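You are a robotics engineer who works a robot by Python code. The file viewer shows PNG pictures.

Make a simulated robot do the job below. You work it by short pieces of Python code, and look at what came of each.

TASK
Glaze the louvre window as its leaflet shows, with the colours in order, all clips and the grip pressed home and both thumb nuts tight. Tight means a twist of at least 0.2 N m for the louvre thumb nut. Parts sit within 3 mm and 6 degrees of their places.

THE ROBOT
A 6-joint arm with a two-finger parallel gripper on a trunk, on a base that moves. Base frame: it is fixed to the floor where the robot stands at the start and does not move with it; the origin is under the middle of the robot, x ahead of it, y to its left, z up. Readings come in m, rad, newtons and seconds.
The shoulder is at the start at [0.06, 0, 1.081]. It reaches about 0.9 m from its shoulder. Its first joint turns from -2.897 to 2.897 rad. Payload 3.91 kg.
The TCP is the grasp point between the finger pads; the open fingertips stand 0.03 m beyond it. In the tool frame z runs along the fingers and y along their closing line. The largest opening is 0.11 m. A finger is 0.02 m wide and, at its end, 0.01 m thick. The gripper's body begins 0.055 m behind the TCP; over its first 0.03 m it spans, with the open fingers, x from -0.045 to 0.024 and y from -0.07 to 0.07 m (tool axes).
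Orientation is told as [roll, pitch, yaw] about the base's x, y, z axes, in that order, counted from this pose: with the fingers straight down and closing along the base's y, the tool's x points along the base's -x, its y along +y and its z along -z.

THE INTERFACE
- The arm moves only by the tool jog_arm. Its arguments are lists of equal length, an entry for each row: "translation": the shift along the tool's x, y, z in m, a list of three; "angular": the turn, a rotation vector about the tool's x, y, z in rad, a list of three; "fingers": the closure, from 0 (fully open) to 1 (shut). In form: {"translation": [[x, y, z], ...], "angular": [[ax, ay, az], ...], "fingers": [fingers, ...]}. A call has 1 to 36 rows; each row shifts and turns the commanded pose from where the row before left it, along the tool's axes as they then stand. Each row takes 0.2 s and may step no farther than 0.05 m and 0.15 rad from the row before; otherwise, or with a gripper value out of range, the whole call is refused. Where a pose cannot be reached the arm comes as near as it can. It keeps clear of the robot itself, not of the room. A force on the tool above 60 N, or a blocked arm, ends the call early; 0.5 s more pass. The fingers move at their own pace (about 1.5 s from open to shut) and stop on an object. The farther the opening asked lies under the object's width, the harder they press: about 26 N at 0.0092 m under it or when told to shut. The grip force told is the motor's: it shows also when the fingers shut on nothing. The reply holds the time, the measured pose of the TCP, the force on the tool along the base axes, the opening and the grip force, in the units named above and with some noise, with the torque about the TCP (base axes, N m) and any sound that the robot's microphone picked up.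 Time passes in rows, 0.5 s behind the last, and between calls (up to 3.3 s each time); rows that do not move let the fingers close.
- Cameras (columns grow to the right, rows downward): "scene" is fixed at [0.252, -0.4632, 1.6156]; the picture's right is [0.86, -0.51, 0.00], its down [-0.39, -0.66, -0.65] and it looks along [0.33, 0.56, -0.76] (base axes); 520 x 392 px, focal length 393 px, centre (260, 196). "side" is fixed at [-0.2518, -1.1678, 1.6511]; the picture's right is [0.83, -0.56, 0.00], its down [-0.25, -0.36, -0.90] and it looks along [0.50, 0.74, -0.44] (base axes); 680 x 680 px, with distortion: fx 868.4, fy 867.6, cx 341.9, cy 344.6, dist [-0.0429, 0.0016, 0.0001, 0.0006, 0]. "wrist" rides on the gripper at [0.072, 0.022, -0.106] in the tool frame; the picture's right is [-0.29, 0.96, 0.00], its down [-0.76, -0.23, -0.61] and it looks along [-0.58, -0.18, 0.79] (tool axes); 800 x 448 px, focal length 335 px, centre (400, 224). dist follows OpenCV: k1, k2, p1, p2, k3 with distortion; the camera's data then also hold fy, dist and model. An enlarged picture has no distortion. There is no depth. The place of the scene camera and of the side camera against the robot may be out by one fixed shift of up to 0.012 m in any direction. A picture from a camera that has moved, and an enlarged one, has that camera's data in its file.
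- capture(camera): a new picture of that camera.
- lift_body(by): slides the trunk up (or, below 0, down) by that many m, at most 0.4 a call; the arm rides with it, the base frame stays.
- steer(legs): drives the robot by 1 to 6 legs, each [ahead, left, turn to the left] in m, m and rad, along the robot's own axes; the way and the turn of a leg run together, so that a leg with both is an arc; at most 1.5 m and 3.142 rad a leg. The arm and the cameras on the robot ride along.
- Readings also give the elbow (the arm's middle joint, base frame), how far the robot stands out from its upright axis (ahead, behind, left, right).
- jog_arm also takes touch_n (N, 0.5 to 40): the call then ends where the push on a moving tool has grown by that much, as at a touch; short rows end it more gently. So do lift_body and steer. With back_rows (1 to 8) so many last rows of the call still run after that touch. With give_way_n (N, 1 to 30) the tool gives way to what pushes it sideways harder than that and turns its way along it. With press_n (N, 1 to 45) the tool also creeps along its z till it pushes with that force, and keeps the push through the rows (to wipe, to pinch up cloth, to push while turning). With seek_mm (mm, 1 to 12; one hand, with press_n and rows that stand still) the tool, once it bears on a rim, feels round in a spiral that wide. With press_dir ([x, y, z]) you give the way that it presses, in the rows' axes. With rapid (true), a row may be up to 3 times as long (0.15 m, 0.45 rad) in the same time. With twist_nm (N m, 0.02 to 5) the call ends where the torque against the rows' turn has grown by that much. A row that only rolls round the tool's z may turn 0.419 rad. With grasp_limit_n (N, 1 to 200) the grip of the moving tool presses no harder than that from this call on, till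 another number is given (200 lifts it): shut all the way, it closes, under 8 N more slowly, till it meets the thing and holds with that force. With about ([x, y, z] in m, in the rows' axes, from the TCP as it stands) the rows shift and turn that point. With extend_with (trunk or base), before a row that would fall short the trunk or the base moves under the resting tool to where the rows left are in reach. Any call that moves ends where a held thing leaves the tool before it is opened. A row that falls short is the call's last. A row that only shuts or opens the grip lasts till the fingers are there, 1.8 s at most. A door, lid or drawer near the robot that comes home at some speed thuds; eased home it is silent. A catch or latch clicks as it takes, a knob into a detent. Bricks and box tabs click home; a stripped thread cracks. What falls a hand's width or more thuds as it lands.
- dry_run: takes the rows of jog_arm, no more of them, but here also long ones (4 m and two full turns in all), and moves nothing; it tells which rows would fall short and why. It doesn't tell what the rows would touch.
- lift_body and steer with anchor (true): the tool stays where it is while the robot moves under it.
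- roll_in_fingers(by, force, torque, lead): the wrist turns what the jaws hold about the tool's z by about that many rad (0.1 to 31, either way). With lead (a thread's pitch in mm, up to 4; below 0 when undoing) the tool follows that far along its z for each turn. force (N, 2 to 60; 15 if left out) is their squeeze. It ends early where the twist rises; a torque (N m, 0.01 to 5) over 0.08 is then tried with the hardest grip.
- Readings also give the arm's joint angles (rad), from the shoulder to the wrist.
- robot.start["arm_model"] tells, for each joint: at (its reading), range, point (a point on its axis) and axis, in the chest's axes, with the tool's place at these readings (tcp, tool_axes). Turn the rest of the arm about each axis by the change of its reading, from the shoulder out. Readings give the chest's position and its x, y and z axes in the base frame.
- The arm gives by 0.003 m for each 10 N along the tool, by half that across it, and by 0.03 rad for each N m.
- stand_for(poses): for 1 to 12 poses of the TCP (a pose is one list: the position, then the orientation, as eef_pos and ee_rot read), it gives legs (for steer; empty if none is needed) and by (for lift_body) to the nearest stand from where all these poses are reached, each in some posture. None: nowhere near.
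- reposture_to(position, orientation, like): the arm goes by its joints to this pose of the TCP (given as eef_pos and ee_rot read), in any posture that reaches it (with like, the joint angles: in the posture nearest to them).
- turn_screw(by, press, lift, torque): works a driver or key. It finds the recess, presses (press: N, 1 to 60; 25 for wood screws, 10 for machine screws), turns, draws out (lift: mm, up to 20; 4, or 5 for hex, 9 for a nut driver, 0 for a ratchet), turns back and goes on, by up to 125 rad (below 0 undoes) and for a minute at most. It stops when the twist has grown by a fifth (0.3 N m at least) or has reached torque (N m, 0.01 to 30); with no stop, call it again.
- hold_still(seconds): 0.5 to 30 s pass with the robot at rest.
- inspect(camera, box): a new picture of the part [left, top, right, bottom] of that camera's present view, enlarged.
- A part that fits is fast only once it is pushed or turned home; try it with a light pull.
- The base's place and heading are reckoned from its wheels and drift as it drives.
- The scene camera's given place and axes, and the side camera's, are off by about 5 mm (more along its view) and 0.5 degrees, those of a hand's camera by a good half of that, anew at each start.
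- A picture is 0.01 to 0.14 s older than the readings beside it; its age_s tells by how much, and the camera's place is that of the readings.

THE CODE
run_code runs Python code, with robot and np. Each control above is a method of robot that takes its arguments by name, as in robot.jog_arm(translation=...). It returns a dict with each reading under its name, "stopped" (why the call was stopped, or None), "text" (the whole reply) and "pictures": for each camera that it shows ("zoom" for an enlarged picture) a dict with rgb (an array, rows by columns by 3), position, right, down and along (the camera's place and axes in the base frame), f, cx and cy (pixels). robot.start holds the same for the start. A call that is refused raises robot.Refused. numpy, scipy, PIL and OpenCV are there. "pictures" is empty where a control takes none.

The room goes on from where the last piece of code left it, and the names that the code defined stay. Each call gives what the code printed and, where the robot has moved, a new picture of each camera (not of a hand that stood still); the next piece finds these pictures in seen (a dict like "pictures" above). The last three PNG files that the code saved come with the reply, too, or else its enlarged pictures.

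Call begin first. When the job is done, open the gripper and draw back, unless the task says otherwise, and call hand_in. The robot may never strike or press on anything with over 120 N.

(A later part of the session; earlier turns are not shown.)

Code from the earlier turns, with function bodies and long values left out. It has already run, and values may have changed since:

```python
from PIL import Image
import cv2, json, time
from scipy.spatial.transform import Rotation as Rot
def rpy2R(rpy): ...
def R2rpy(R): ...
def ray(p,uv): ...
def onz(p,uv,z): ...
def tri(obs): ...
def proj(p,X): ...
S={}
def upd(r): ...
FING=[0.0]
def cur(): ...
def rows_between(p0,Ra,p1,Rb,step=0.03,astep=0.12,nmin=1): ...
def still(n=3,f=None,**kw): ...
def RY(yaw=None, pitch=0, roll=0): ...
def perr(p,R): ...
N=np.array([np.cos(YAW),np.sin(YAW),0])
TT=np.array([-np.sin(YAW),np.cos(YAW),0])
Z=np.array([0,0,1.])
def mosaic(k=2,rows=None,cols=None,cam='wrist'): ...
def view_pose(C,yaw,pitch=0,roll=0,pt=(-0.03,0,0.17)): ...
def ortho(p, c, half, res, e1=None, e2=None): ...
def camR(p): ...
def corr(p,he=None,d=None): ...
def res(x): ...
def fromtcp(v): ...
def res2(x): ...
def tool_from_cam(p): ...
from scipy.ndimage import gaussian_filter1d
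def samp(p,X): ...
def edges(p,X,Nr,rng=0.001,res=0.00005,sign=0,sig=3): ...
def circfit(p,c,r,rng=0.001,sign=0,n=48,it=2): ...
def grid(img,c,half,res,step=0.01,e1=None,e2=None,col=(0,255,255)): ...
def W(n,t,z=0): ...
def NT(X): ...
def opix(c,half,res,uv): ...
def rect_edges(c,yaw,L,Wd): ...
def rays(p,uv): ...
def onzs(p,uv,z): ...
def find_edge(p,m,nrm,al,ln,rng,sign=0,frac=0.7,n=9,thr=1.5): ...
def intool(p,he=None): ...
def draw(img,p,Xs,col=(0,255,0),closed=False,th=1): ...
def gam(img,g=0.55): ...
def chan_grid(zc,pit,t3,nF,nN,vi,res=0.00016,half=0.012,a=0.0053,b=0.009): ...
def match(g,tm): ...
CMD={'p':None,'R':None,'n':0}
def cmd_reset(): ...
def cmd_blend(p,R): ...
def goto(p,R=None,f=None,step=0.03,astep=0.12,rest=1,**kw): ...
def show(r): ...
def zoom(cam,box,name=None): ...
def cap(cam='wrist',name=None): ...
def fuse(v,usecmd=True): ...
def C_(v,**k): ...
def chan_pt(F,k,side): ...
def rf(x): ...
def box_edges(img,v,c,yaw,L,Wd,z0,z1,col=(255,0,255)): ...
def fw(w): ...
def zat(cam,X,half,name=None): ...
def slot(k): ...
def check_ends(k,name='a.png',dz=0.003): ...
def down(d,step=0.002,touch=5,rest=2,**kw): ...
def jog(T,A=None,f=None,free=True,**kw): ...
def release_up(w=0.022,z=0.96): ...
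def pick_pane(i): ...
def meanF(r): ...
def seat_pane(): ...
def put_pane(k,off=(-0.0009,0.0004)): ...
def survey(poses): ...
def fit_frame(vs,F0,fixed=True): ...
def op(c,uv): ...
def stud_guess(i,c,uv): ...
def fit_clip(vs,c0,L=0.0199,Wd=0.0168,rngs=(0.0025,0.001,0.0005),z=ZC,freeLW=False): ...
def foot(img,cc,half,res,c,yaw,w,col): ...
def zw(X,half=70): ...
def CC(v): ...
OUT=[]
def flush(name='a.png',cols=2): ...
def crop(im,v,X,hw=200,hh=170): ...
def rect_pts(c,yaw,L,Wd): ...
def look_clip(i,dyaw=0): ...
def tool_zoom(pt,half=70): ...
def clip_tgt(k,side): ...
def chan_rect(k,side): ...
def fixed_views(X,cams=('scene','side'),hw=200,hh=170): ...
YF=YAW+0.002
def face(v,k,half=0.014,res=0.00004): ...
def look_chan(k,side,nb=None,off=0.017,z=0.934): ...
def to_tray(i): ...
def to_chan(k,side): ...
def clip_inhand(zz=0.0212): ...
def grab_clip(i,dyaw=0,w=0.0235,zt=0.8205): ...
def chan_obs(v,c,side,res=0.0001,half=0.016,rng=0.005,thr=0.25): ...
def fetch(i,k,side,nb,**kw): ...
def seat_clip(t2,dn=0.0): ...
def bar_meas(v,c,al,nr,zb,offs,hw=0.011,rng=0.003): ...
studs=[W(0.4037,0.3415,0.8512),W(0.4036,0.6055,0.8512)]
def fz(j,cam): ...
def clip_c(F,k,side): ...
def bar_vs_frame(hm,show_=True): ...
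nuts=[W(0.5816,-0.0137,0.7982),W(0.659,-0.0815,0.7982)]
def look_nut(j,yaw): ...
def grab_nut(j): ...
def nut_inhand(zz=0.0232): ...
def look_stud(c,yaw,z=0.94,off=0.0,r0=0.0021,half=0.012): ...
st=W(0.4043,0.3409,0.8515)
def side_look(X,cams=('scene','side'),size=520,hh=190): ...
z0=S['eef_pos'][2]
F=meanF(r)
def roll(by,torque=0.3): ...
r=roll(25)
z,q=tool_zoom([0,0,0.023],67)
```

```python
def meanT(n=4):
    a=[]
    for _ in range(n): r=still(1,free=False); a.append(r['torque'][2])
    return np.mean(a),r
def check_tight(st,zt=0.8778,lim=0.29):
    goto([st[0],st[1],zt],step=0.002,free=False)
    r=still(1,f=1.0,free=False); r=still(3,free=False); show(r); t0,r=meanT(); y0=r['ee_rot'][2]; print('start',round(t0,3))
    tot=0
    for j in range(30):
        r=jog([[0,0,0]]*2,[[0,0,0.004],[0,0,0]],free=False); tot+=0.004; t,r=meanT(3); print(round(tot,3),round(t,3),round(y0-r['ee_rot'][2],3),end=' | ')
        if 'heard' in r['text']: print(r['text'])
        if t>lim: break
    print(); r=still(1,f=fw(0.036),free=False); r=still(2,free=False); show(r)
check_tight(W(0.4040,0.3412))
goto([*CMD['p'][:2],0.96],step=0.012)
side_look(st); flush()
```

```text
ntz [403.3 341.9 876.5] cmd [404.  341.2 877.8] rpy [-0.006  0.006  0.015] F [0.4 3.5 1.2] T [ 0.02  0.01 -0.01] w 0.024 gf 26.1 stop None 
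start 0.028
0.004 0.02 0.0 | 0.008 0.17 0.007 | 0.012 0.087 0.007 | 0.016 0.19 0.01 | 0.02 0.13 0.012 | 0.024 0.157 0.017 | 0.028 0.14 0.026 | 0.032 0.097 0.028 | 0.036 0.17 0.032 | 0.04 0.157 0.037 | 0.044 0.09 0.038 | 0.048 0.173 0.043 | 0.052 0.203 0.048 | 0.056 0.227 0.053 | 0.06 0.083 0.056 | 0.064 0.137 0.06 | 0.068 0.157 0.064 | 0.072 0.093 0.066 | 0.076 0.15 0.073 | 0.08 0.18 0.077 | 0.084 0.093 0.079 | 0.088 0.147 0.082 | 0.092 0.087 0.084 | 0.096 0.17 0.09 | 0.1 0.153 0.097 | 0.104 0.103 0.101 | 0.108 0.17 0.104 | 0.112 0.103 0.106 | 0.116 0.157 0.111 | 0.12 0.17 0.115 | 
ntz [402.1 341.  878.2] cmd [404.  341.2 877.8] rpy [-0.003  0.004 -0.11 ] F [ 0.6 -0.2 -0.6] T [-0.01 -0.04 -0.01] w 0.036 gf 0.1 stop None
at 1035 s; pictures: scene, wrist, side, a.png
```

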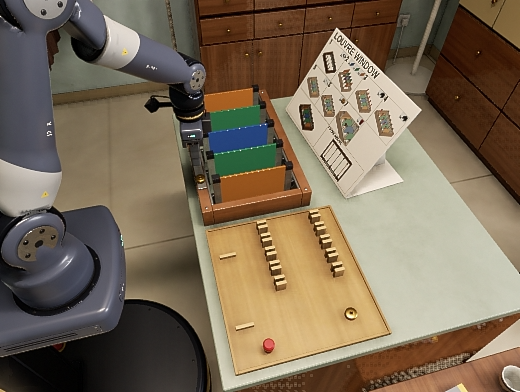

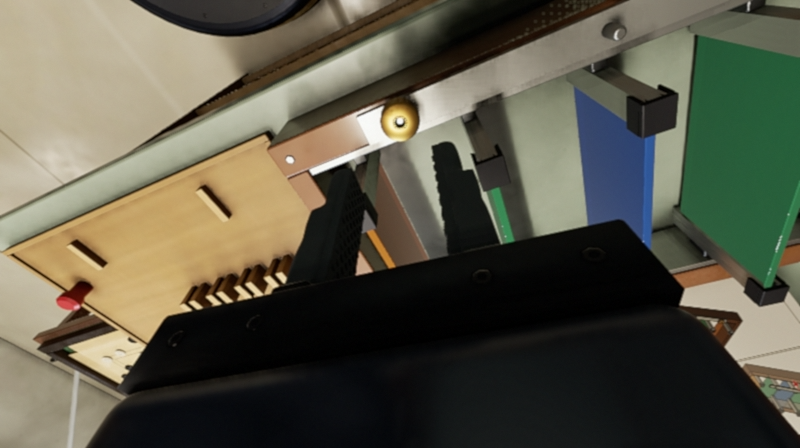

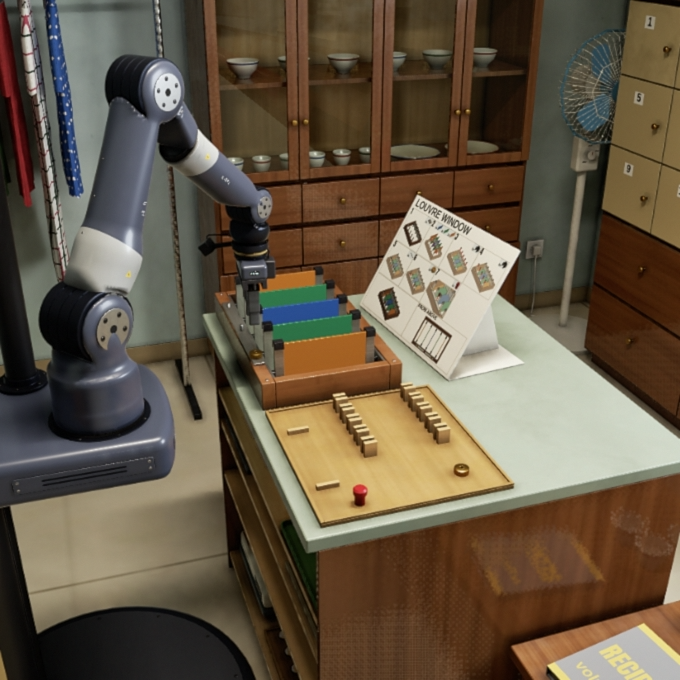

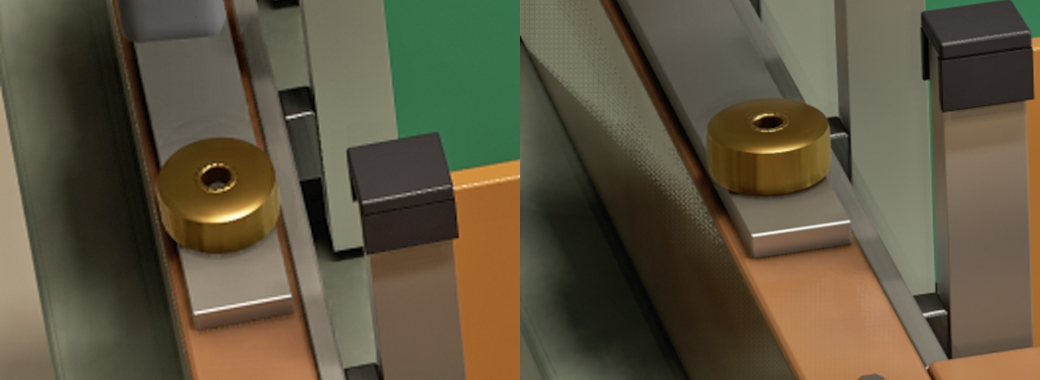

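```python
def nut_pic(st,zt=0.8778):
    goto([st[0],st[1],zt],RY(YF),f=fw(0.038),step=0.006,free=False,rest=2)
    z=zw(np.r_[st[:2],0.854],67); v=CC(z); c=np.r_[st[:2],0.8535]
    f=circfit(v,c,0.0035,rng=0.002,sign=1,it=3); c=f[0] if f else c
    return v,c
def polar(v,c,r0=0.003,r1=0.0056,n=1440):
    th=np.linspace(0,2*np.pi,n,endpoint=False); rr=np.linspace(r0,r1,90)
    X=c+rr[:,None,None]*(np.cos(th)[None,:,None]*N+np.sin(th)[None,:,None]*TT); I,_=samp(v,X); return np.clip(I,0,255).astype(np.uint8)
s1=W(0.4040,0.3412,0.85)
goto([s1[0],s1[1],0.90],RY(YF),f=fw(0.038),step=0.012)
va,ca=nut_pic(s1)
r=still(1,f=1.0,free=False); r=still(3,free=False); show(r); y0=r['ee_rot'][2]
r=jog([[0,0,0]]*15,[[0,0,0.02]]*15,free=False,twist_nm=0.3); show(r); print('turned',y0-r['ee_rot'][2])
for _ in range(5): r=still(1,free=False); print(r['torque'][2],end=' ')
r=still(1,f=fw(0.038),free=False); r=still(2,free=False)
vb,cb=nut_pic(s1)
OUT.extend([gam(polar(va,ca),0.7),gam(polar(vb,cb),0.7)]); OUT.append(np.hstack([gam(ortho(v_,c_,0.015,0.00006),0.7) for v_,c_ in ((va,ca),(vb,cb))])); 
Image.fromarray(np.vstack([OUT[0],OUT[1],np.pad(OUT[2],((0,0),(0,440),(0,0)))])).save('a.png'); OUT.clear()
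```

```text
ntz [404.8 341.4 878.3] cmd [404.  341.2 877.8] rpy [-0.003  0.003  0.009] F [-2.   2.2 -0.1] T [ 0.03 -0.   -0.05] w 0.0241 gf 25.5 stop None 
ntz [405.3 341.3 878.4] cmd [405.3 341.3 878.4] rpy [-0.001 -0.001 -0.096] F [-1.  -0.6 -0.9] T [ 0.07 -0.   -0.03] w 0.0243 gf 26.2 stop stopped in row 6: the torque grew by the amount asked; the commanded pose is now the measured one 
turned 0.10499999999999998
-0.06 -0.05 -0.07 -0.05 -0.05
at 1045 s; pictures: scene, wrist, side, a.png
```

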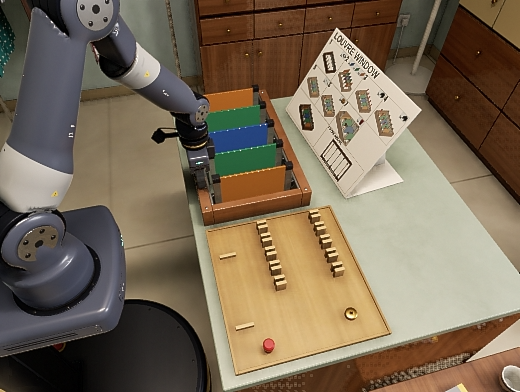

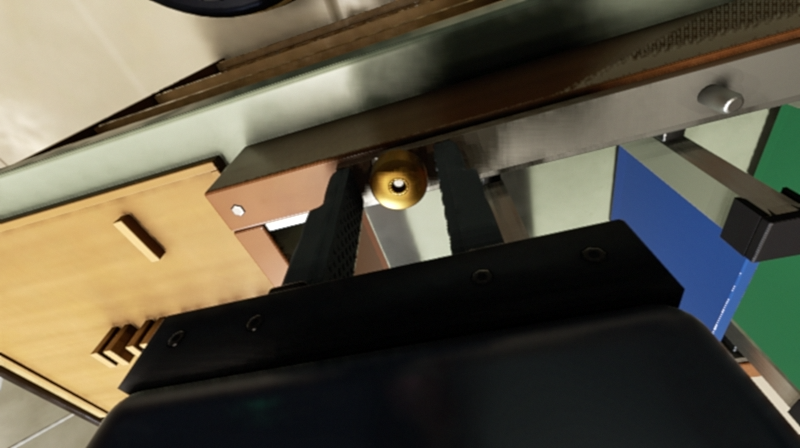

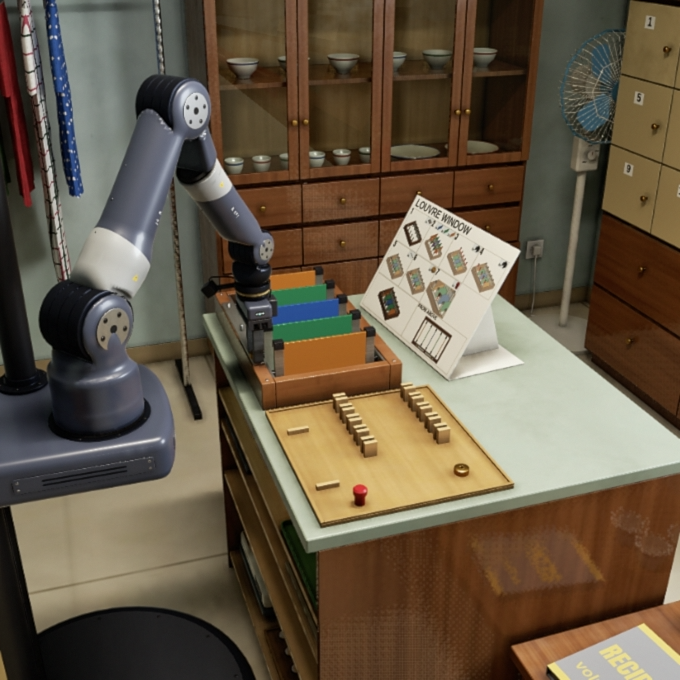

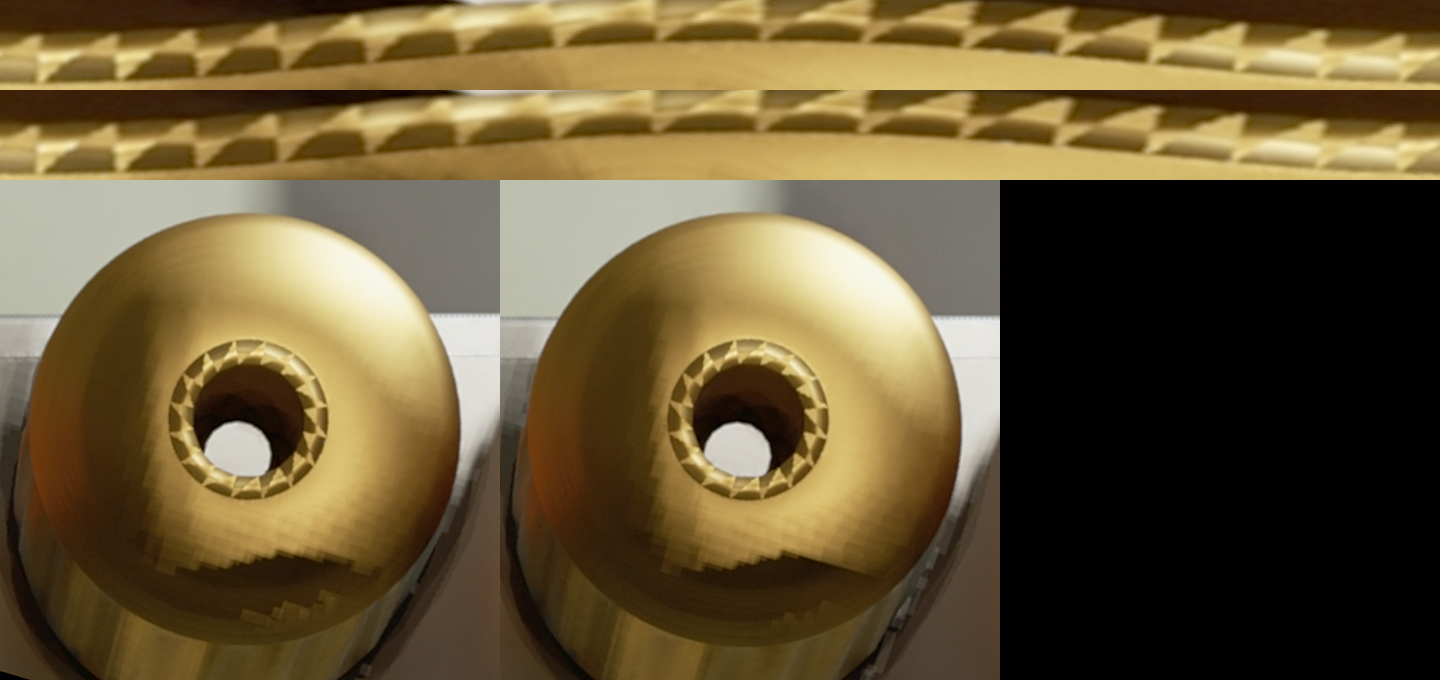

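```python
goto([*CMD['p'][:2],0.96],step=0.012); goto(W(0.5,0.15,0.97),RY(YF)); goto([*nuts[1][:2],0.93],RY(YF))
ob=[look_nut(1,YF+a) for a in (0,np.pi/2,2.3)]
X_,e=tri([o for o in ob if o]); print(NT(X_)*1000,e); print(S['joint angles'])
assert max(e)<1.6 and np.linalg.norm(X_[:2]-nuts[1][:2])<0.004
nuts[1][:2]=X_[:2]
grab_nut(1); fh=nut_inhand(); flush(cols=4)
```

```text
nut 1 [0.1517 0.4836 0.    ] (np.float64(0.0036119337427820883), np.float64(0.0653572385509886))
nut 1 [ 0.8593 -1.4936  0.    ] (np.float64(0.003607662188043753), np.float64(0.06808941331329231))
nut 1 [ 1.2888 -0.6979  0.    ] (np.float64(0.003577086386236028), np.float64(0.07744249654342773))
[660.0917 -81.4938 795.8919] [0.19, 0.44, 0.34]
[ 0.295  1.162  0.     0.93   0.     1.049 -2.595]
ntz [660.  -79.7 820.9] cmd [660.1 -81.2 820.6] rpy [0.  0.  2.3] F [-0.3  0.1 -0.1] T [ 0.03  0.02 -0.02] w 0.036 gf 0.0 stop None 
ntz [660.6 -81.6 819.5] cmd [660.1 -81.2 820.6] rpy [-0.002  0.005  2.301] F [-0.1  0.5 -0.1] T [ 0.01  0.   -0.01] w 0.0246 gf 25.7 stop None 
ntz [658.5 -80.3 961.9] cmd [660.  -81.4 960.1] rpy [-0.002  0.005  2.301] F [-0.7 -0.4 -0.3] T [-0.01  0.02  0.01] w 0.0246 gf 26.0 stop None 
hole in hand [ 0.7533 -0.0352 23.2   ] (np.float64(0.003675280786467735), np.float64(0.07350279891885757))
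at 1070 s; pictures: scene, wrist, side, a.png
```

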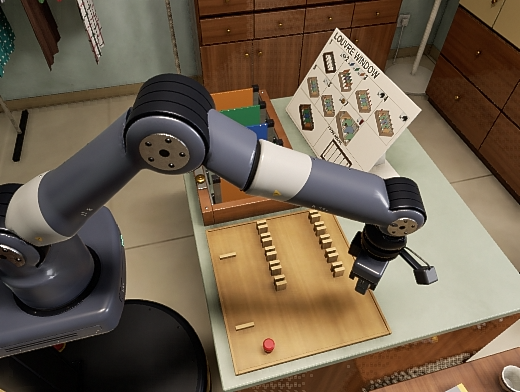

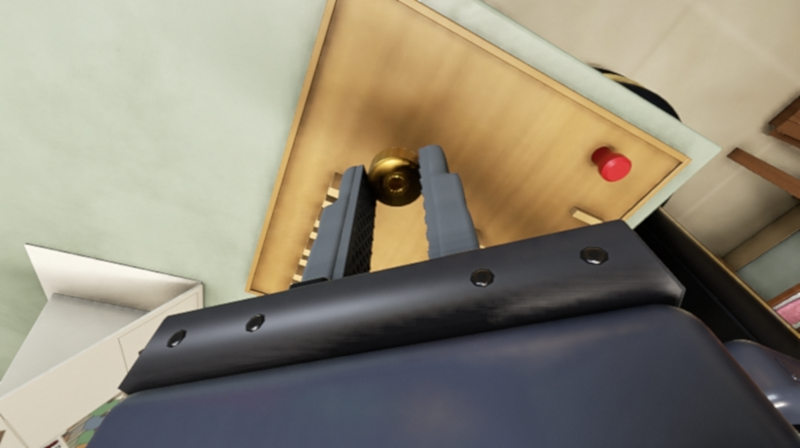

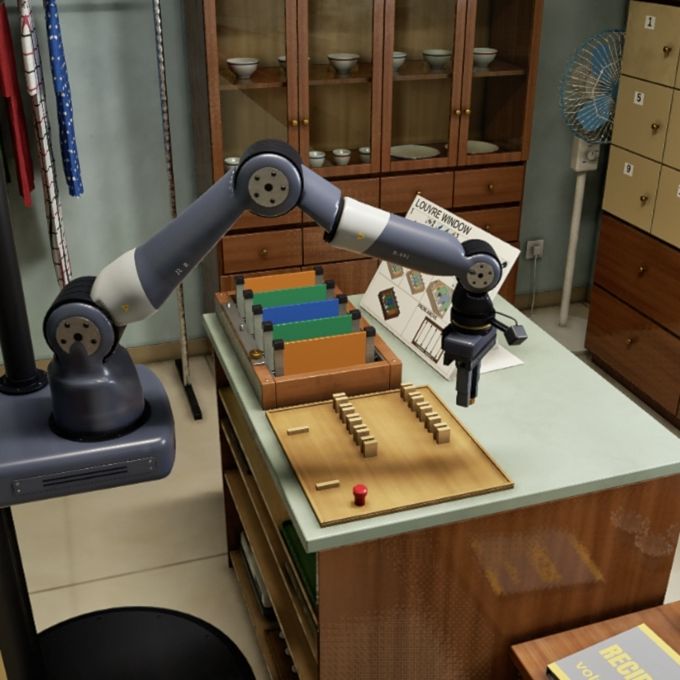

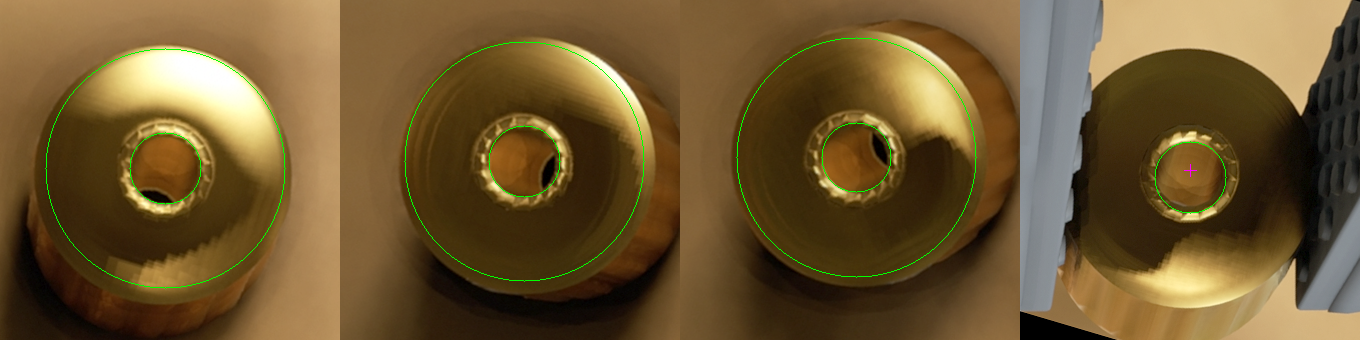

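```python
goto(W(0.45,0.2,0.97),RY(YF+1.2)); c=studs[1]; goto([c[0],c[1],0.97],RY(YF))
ob=[look_stud(c,YF+a) for a in (0,np.pi/2,np.pi)]
ob.append(look_stud(c,YF+np.pi,z=0.895,off=0.018))
X_,e=tri([o for o in ob if o]); print(NT(X_)*1000,e); print(S['joint angles'])
assert ob[-1] is not None and max(e)<1.6
last=onz(*ob[-1],0.8525); st2=(X_+last)/2; st2[2]=0.8515; print(NT(last)*1000)
NO=np.array([0.0007,0.0001,0]); p=st2-CMD['R']@NO
r=goto([p[0],p[1],0.893],step=0.006)
r=down(0.018,0.0006,3.5); show(r); r=still(4,free=False); print(meanF(r))
OUT.append(gam(cv2.resize(zat('side',st2+TT*0.006,28)['rgb'],(340,340),interpolation=cv2.INTER_AREA),0.8)); z,q=tool_zoom([0,0,0.023],67); OUT.append(crop(gam(z['rgb'],0.7),q,np.array([0.001,0,0.024]),170,170)); flush(cols=4)
```

```text
stud [-0.03 -0.24  0.  ] 2.42 0.127
stud [ 1.13 -0.54  0.  ] 1.99 0.015
stud [ 0.45 -0.75  0.  ] 2.0 0.019
stud [1.33 0.53 0.  ] 1.99 0.009
[404.6371 605.2024 851.4421] [0.32, 0.68, 0.87]
[-1.042  1.077  0.     0.97  -0.003  1.091 -2.098]
[405.4042 605.8186 852.5   ]
ntz [404.  605.4 881.9] cmd [404.3 605.6 881.9] rpy [0.001 0.004 3.142] F [-0.4  0.5  0. ] T [0.   0.02 0.03] w 0.0245 gf 26.1 stop touch 
[-0.9472  0.1899 -0.23  ]
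at 1094 s; pictures: scene, wrist, side, a.png
```

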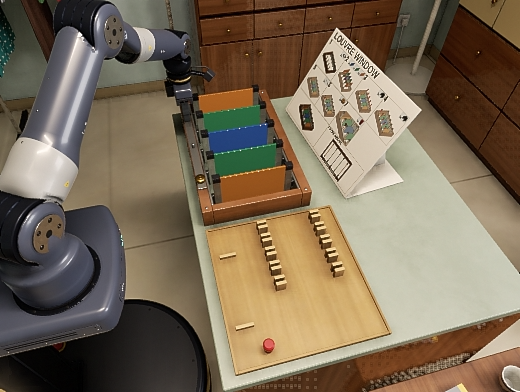

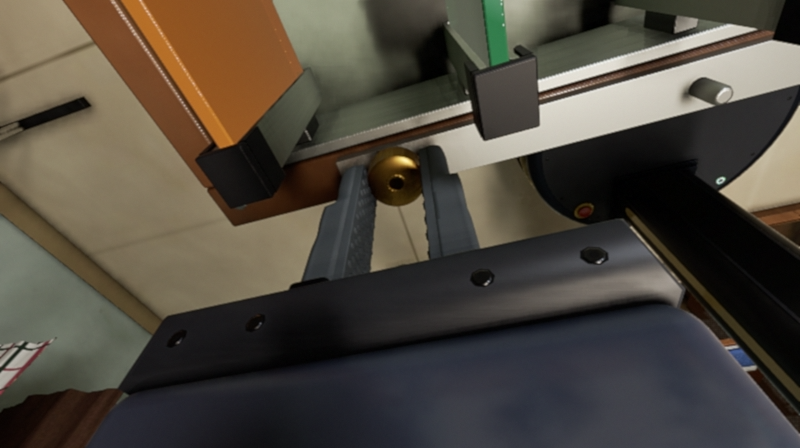

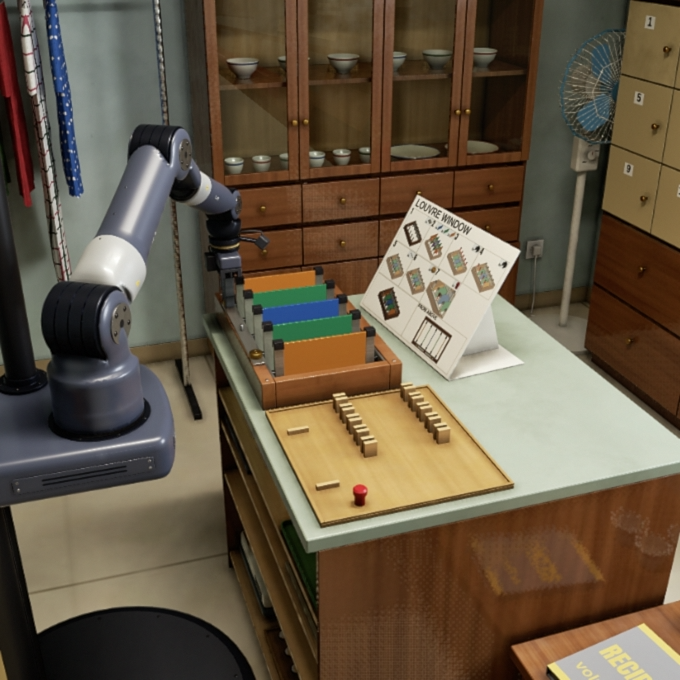

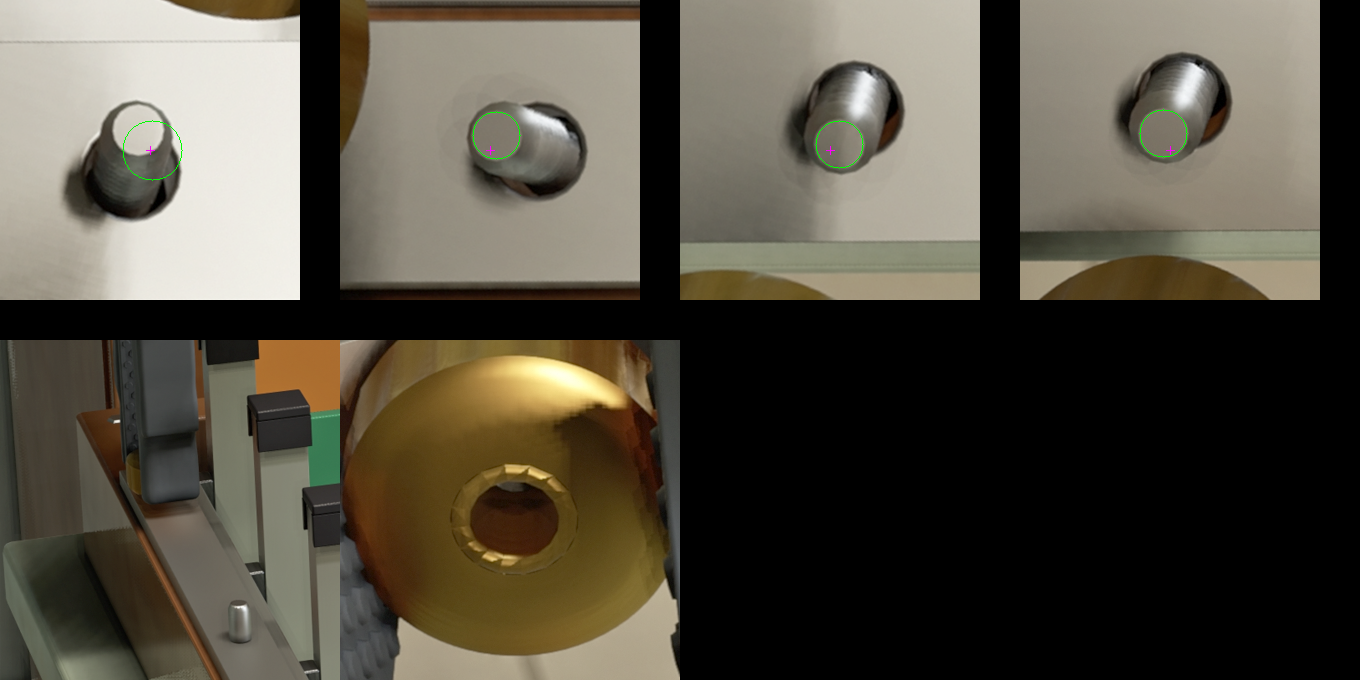

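```python
r=goto(CMD['p']+W(-0.0001,0,-0.0015),free=False,rest=3); show(r); print(meanF(r))
a=0.25; Ra=Rot.from_rotvec([0,0,a]).as_matrix(); tr=NO-Ra@NO+[0,0,a/6.283*0.001]
for rep in range(3):
    n=6; r=jog([tr]*n+[[0,0,0]]*3,[[0,0,a]]*n+[[0,0,0]]*3,free=False,twist_nm=0.15); show(r); print(meanF(r),r['joint angles'][6])
    assert not r['stopped']
z0=S['eef_pos'][2]
r=goto([*CMD['p'][:2],z0+0.002],free=False,rest=4); show(r); F=meanF(r); print(F)
r=goto([*CMD['p'][:2],z0-0.0003],free=False,rest=2)
assert F[2]<-2
ctr=CMD['p']+CMD['R']@NO
r=still(1,f=fw(0.034),free=False); r=goto(ctr,free=False,rest=2)
r=roll(20)
if not r['stopped']: r=roll(20)
OUT.append(gam(cv2.resize(zat('side',st2+TT*0.006,28)['rgb'],(400,400),interpolation=cv2.INTER_AREA),0.8)); z,q=tool_zoom([0,0,0.023],67); OUT.append(crop(gam(z['rgb'],0.7),q,np.array([0.003,0,0.026]),220,200)); flush(cols=4)
```

```text
ntz [404.  605.4 881.9] cmd [404.2 605.6 880.4] rpy [0.001 0.004 3.142] F [-0.3  1.2  3.4] T [ 0.03  0.06 -0.01] w 0.0245 gf 26.1 stop None 
[-0.8978  0.1623  2.    ]
ntz [404.1 604.4 882.6] cmd [404.9 606.2 880.2] rpy [-0.002  0.     1.647] F [ 1.3 -0.2  2.1] T [-0.01 -0.02  0.02] w 0.0245 gf 26.1 stop None 
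[ 0.8892 -0.279   2.63  ] -0.627
ntz [405.  605.  880.8] cmd [405.6 605.5 879.9] rpy [-0.003  0.002  0.145] F [-0.4  0.9  3.4] T [ 0.04 -0.03  0.01] w 0.0243 gf 25.7 stop None 
[-0.2675  0.1012  2.93  ] 0.871
ntz [403.5 603.4 881. ] cmd [404.9 604.8 879.7] rpy [ 0.003 -0.008 -1.355] F [-0.8  0.1  2. ] T [-0.01  0.1  -0.02] w 0.0244 gf 26.0 stop None 
[-1.229   0.1208  2.17  ] 2.374
ntz [403.5 603.4 881. ] cmd [404.9 604.8 883. ] rpy [ 0.001 -0.009 -1.354] F [-0.2  1.  -6.2] T [-0.04  0.09 -0.02] w 0.0244 gf 26.4 stop None 
[-0.4584  0.9617 -5.61  ]
ntz [404.2 605.5 878.7] cmd [404.2 605.5 878.7] rpy [-0.013  0.006 -1.53 ] F [ 1.2 -0.5  0.5] T [-0.04 -0.    0.01] w 0.0395 gf 0.1 stop None 
['fingers rolled: 19.024', 'strokes: 7']
ntz [404.4 605.  878.7] cmd [404.4 605.  878.7] rpy [-0.007  0.01  -0.358] F [-0.6 -0.2 -0.3] T [-0.    0.01 -0.02] w 0.0379 gf 0.0 stop the twist at the wrist rose to the torque asked for 
['fingers rolled: 2.007', 'strokes: 3', 'stopped: the twist at the wrist rose to the torque asked for']
at 1192 s; pictures: scene, wrist, side, a.png
```

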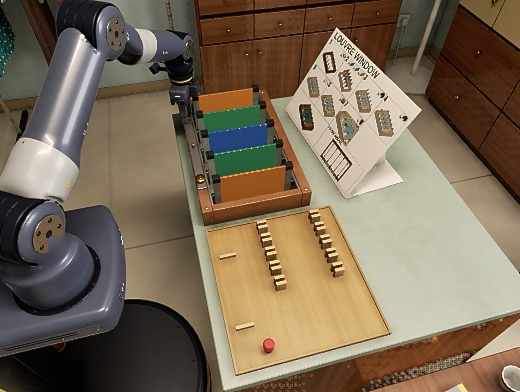

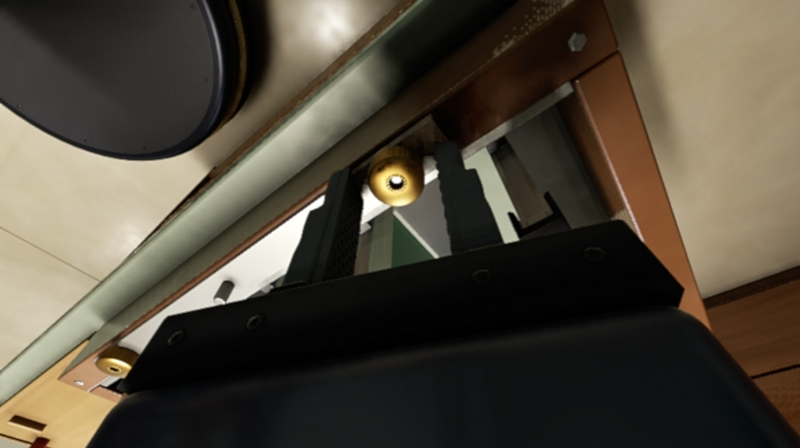

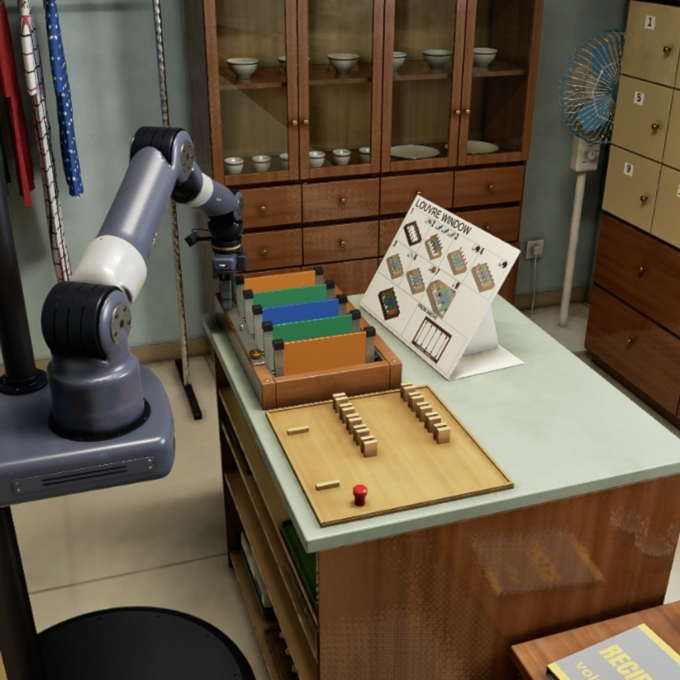

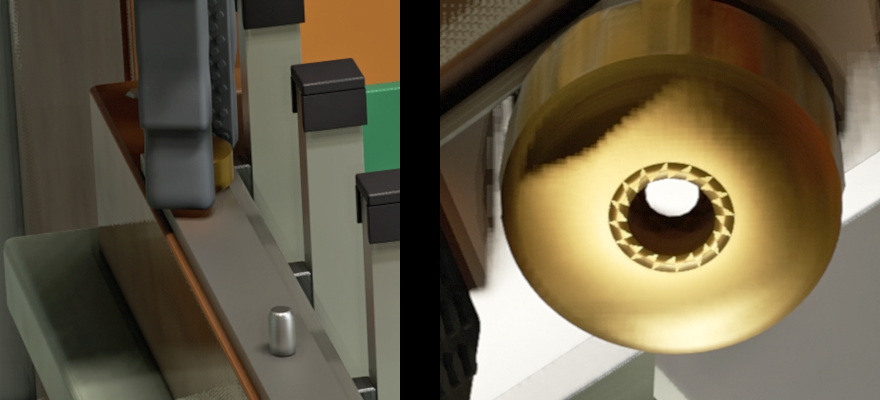

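```python
def facet_test(s,tw=0.3):
    va,ca=nut_pic(s)
    r=still(1,f=1.0,free=False); r=still(3,free=False); show(r); y0=r['ee_rot'][2]
    r=jog([[0,0,0]]*15,[[0,0,0.02]]*15,free=False,twist_nm=tw); show(r); print('hand turned',round(y0-r['ee_rot'][2],3))
    r=still(1,f=fw(0.038),free=False); r=still(2,free=False)
    vb,cb=nut_pic(s)
    A,B=polar(va,ca).astype(float).mean(2),polar(vb,cb).astype(float).mean(2)
    A=A-gaussian_filter1d(A,30,axis=1,mode='wrap'); B=B-gaussian_filter1d(B,30,axis=1,mode='wrap')
    sc=[(A*np.roll(B,k,1)).sum() for k in range(-45,46)]; print('nut turned clockwise',round((np.argmax(sc)-45)*2*np.pi/1440,3))
    OUT.extend([gam(polar(va,ca),0.7),gam(polar(vb,cb),0.7)])
s2=W(0.4045,0.6052,0.85)
facet_test(s2); facet_test(s2); flush(cols=1)
```

```text
ntz [404.5 605.7 876.9] cmd [404.5 605.2 877.8] rpy [0.002 0.003 0.002] F [-2.4 -1.   0.6] T [ 0.05 -0.02  0.  ] w 0.025 gf 26.5 stop None 
ntz [404.5 605.7 876.9] cmd [404.5 605.2 877.8] rpy [ 0.005 -0.004 -0.303] F [-0.2  0.8 -0.6] T [-0.06 -0.02  0.1 ] w 0.0243 gf 25.9 stop None 
hand turned 0.305
nut turned clockwise 0.009
ntz [404.5 605.3 878. ] cmd [404.5 605.2 877.8] rpy [-0.002 -0.001 -0.002] F [0.4 0.2 0.6] T [0.   0.03 0.02] w 0.0248 gf 25.7 stop None 
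ntz [404.8 604.1 876.9] cmd [404.5 605.2 877.8] rpy [ 0.     0.    -0.304] F [-1.2 -1.6 -0.1] T [-0.   -0.03  0.1 ] w 0.0245 gf 25.6 stop None 
hand turned 0.302
nut turned clockwise -0.118
at 1209 s; pictures: scene, wrist, side, a.png
```

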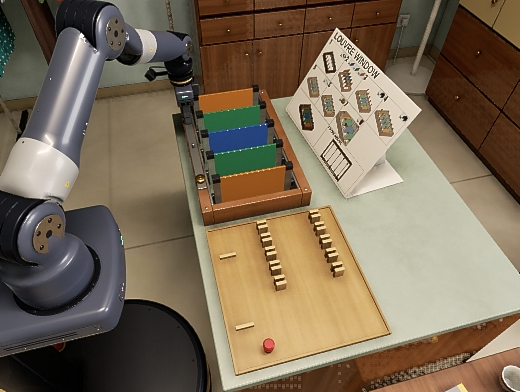

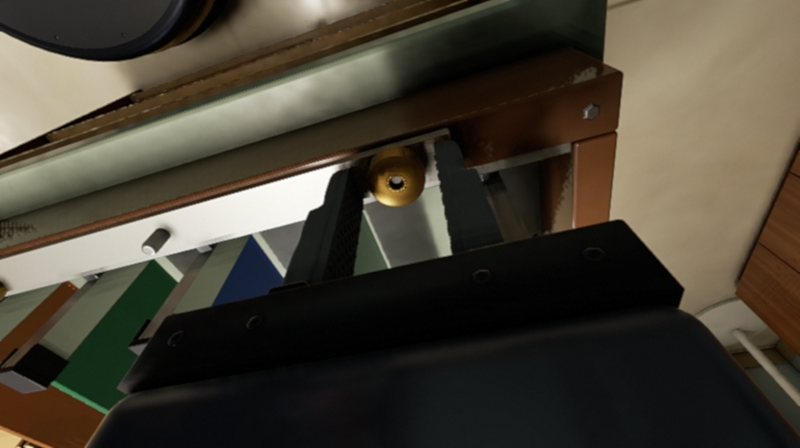

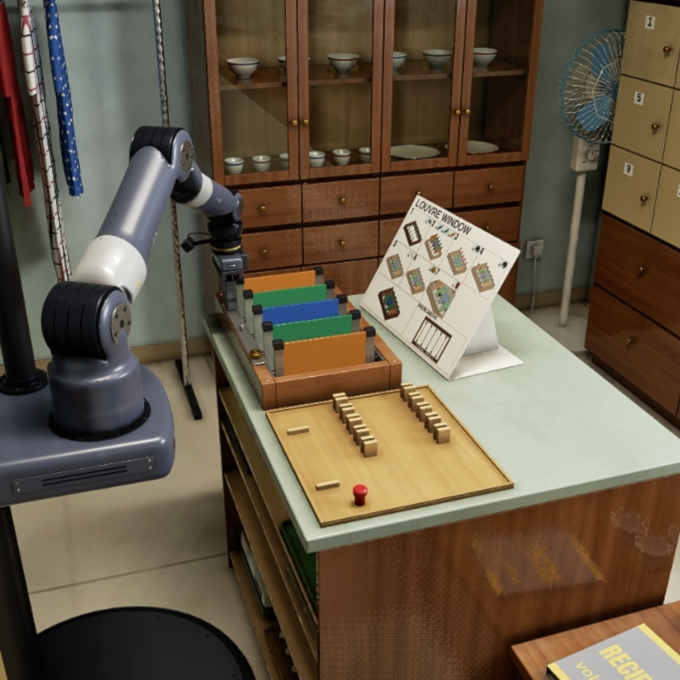

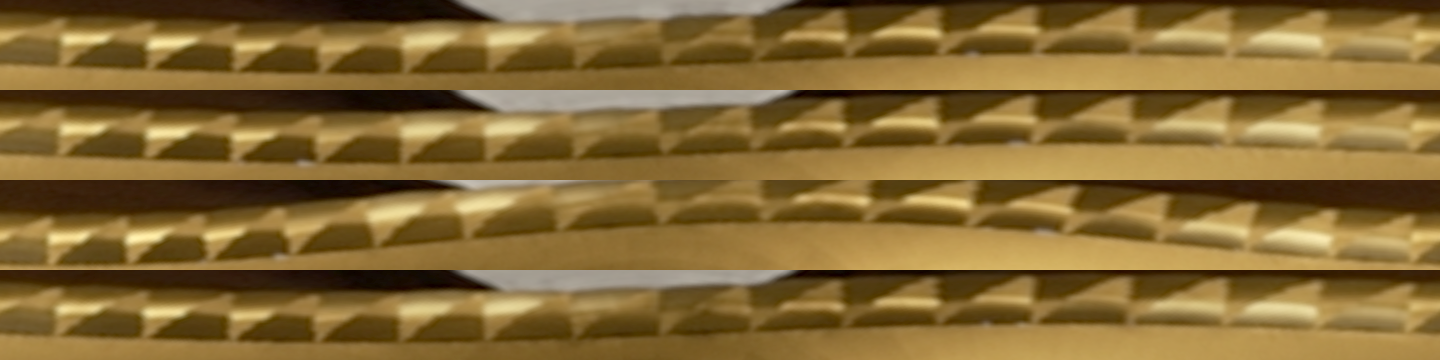

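```python
def nut_pic(st,zt=0.8778):
    goto([st[0],st[1],zt],RY(YF),f=fw(0.038),step=0.006,free=False,rest=2)
    z=zw(np.r_[st[:2],0.854],67); v=CC(z); c=np.r_[st[:2],0.8535]
    best=None
    for dx_,dy_ in ((0,0),(1,0),(-1,0),(0,1),(0,-1)):
        f=circfit(v,c+W(dx_*0.001,dy_*0.001),0.0035,rng=0.0008,sign=1,it=4)
        if f and 0.0032<f[1]<0.0039 and (best is None or f[2]<best[2]): best=f
    return v,(best[0] if best else c)
def turned(A_,B_):
    A,B=polar(*A_).astype(float).mean(2),polar(*B_).astype(float).mean(2)
    A=A-gaussian_filter1d(A,30,axis=1,mode='wrap'); B=B-gaussian_filter1d(B,30,axis=1,mode='wrap')
    sc=[(A*np.roll(B,k,1)).sum() for k in range(-20,70)]; OUT.extend([gam(polar(*A_),0.7),gam(polar(*B_),0.7)]); return round((np.argmax(sc)-20)*2*np.pi/1440,3)
A_=nut_pic(s2)
r=upd(robot.roll_in_fingers(by=1.0,force=60,torque=0.35,lead=1.0)); FING[0]=fw(r['grip_width']); cmd_reset(); print(r['text'])
B_=nut_pic(s2); print('nut turned',turned(A_,B_)); flush(cols=1)
```

```text
time: 1222.7
eef_pos: [0.5539, 0.4724, 0.8764]
ee_rot: [-0.004, -0.001, -0.901]
ft_force: [-0.5, 0.4, 0.1]
mean force: [-0.19, -0.3, 0.06]
torque: [0.01, 0.02, 0.02]
grip_width: 0.0391
grip_force: 0.1
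joint angles: [-1.011, 1.134, 0.0, 0.909, 0.0, 1.1, 1.637]
elbow: [0.3402, 0.2792, 1.2628]
trunk travel left (down, up): [-0.521, 0.069]
robot x, y, heading: [0.05, 0.0827, -0.274]
stands out: [0.435, 0.296, 0.598, 0.296]
chest position: [0.0498, 0.084, 1.081]
chest axes: [[0.9627, -0.2706, -0.0006], [0.2706, 0.9627, -0.0018], [0.001, 0.0016, 1.0]]
fingers rolled: 0.349
strokes: 2
stopped: the twist at the wrist rose to the torque asked for
nut turned 0.266
at 1224 s; pictures: scene, wrist, side, a.png
```

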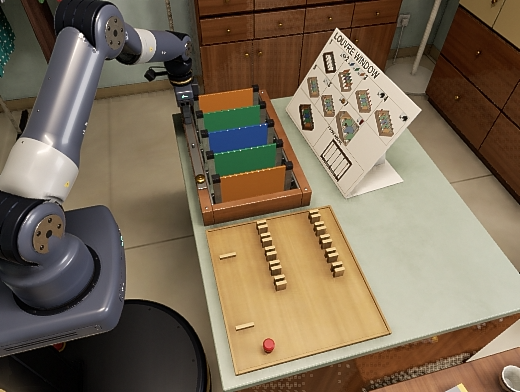

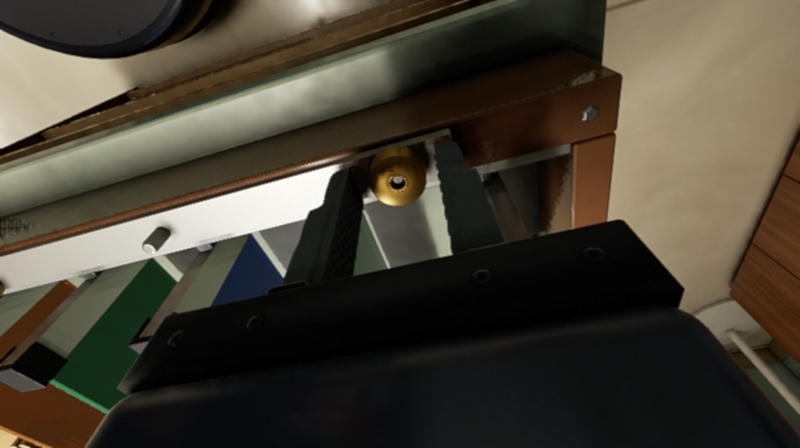

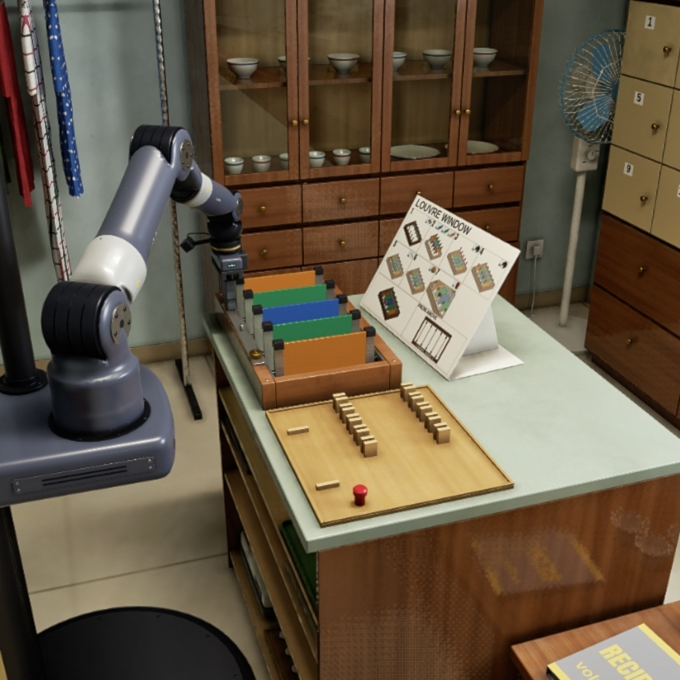

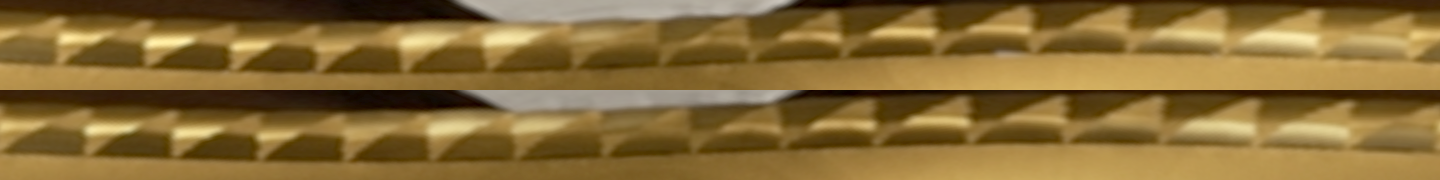

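```python
goto([*CMD['p'][:2],0.95],step=0.012); goto([s1[0],s1[1],0.95],RY(YF),f=fw(0.038)); goto([s1[0],s1[1],0.895],step=0.012)
A_=nut_pic(s1); print(NT(A_[1])*1000)
r=upd(robot.roll_in_fingers(by=1.0,force=60,torque=0.35,lead=1.0)); FING[0]=fw(r['grip_width']); cmd_reset(); print(r['text'].split('\n')[-3:], 'heard' in r['text'])
B_=nut_pic(s1); print('nut turned',turned(A_,B_)); flush(cols=1)
goto([*CMD['p'][:2],0.96],step=0.012)
```

```text
[403.9454 341.0345 853.5   ]
['fingers rolled: 0.175', 'strokes: 2', 'stopped: the twist at the wrist rose to the torque asked for'] False
nut turned 0.17
at 1246 s; pictures: scene, wrist, side, a.png
```

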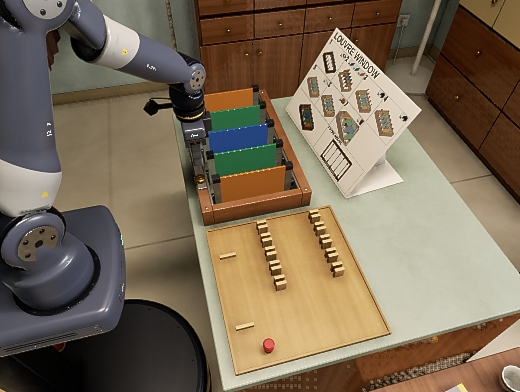

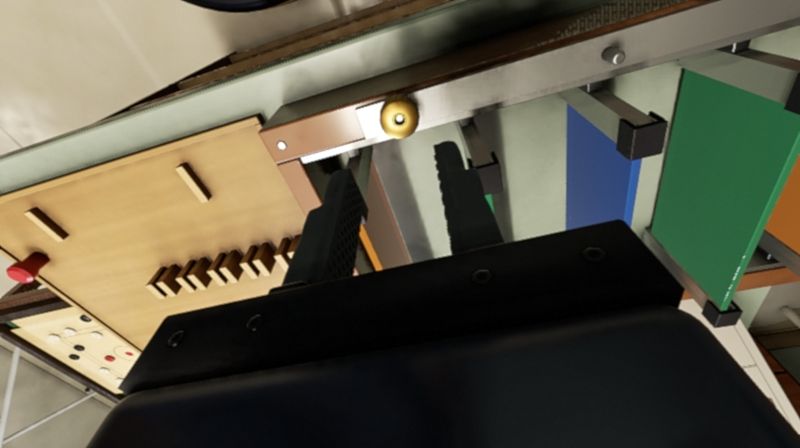

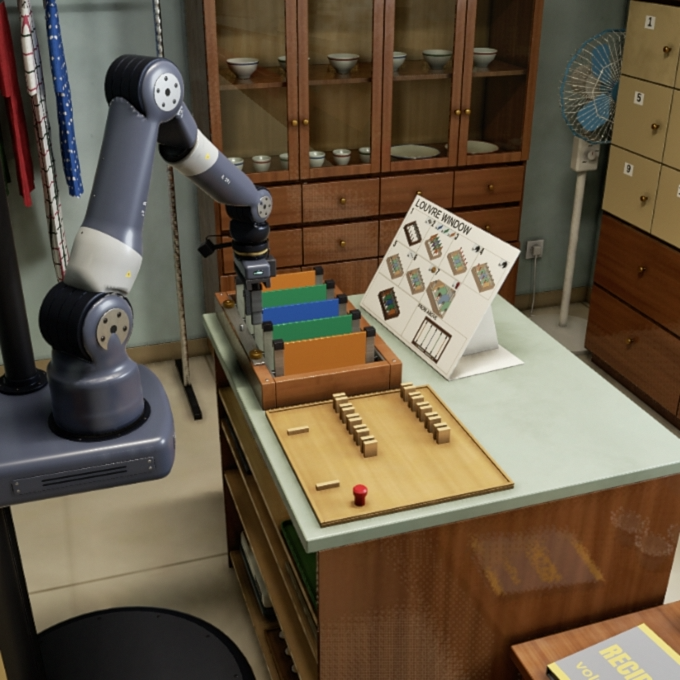

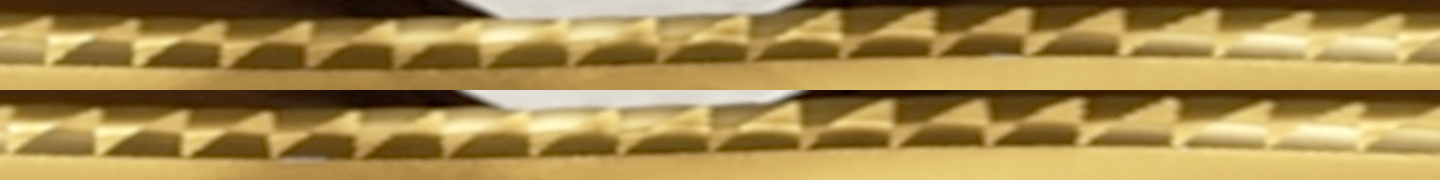

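```python
gp=W(0.465,-0.108,0.818)
goto(W(0.46,0.15,0.97),RY(YF),f=fw(0.06)); goto([gp[0],gp[1],0.93])
GV=[]
for a_ in (np.pi/2,-np.pi/2,0):
    goto([gp[0],gp[1],0.885],RY(YF+a_),step=0.012)
    v=CC(zw(gp,100)); GV.append(v); im=gam(ortho(v,gp,0.02,0.0001),0.9).copy(); cv2.drawMarker(im,(200,200),(0,255,255),0,10); OUT.append(im)
z=zat('side',gp+TT*0.006-Z*0.005,28); OUT.append(cv2.resize(z['rgb'],(400,400),interpolation=cv2.INTER_AREA)); flush(cols=4)
```

```text
at 1262 s; pictures: scene, wrist, side, a.png
```

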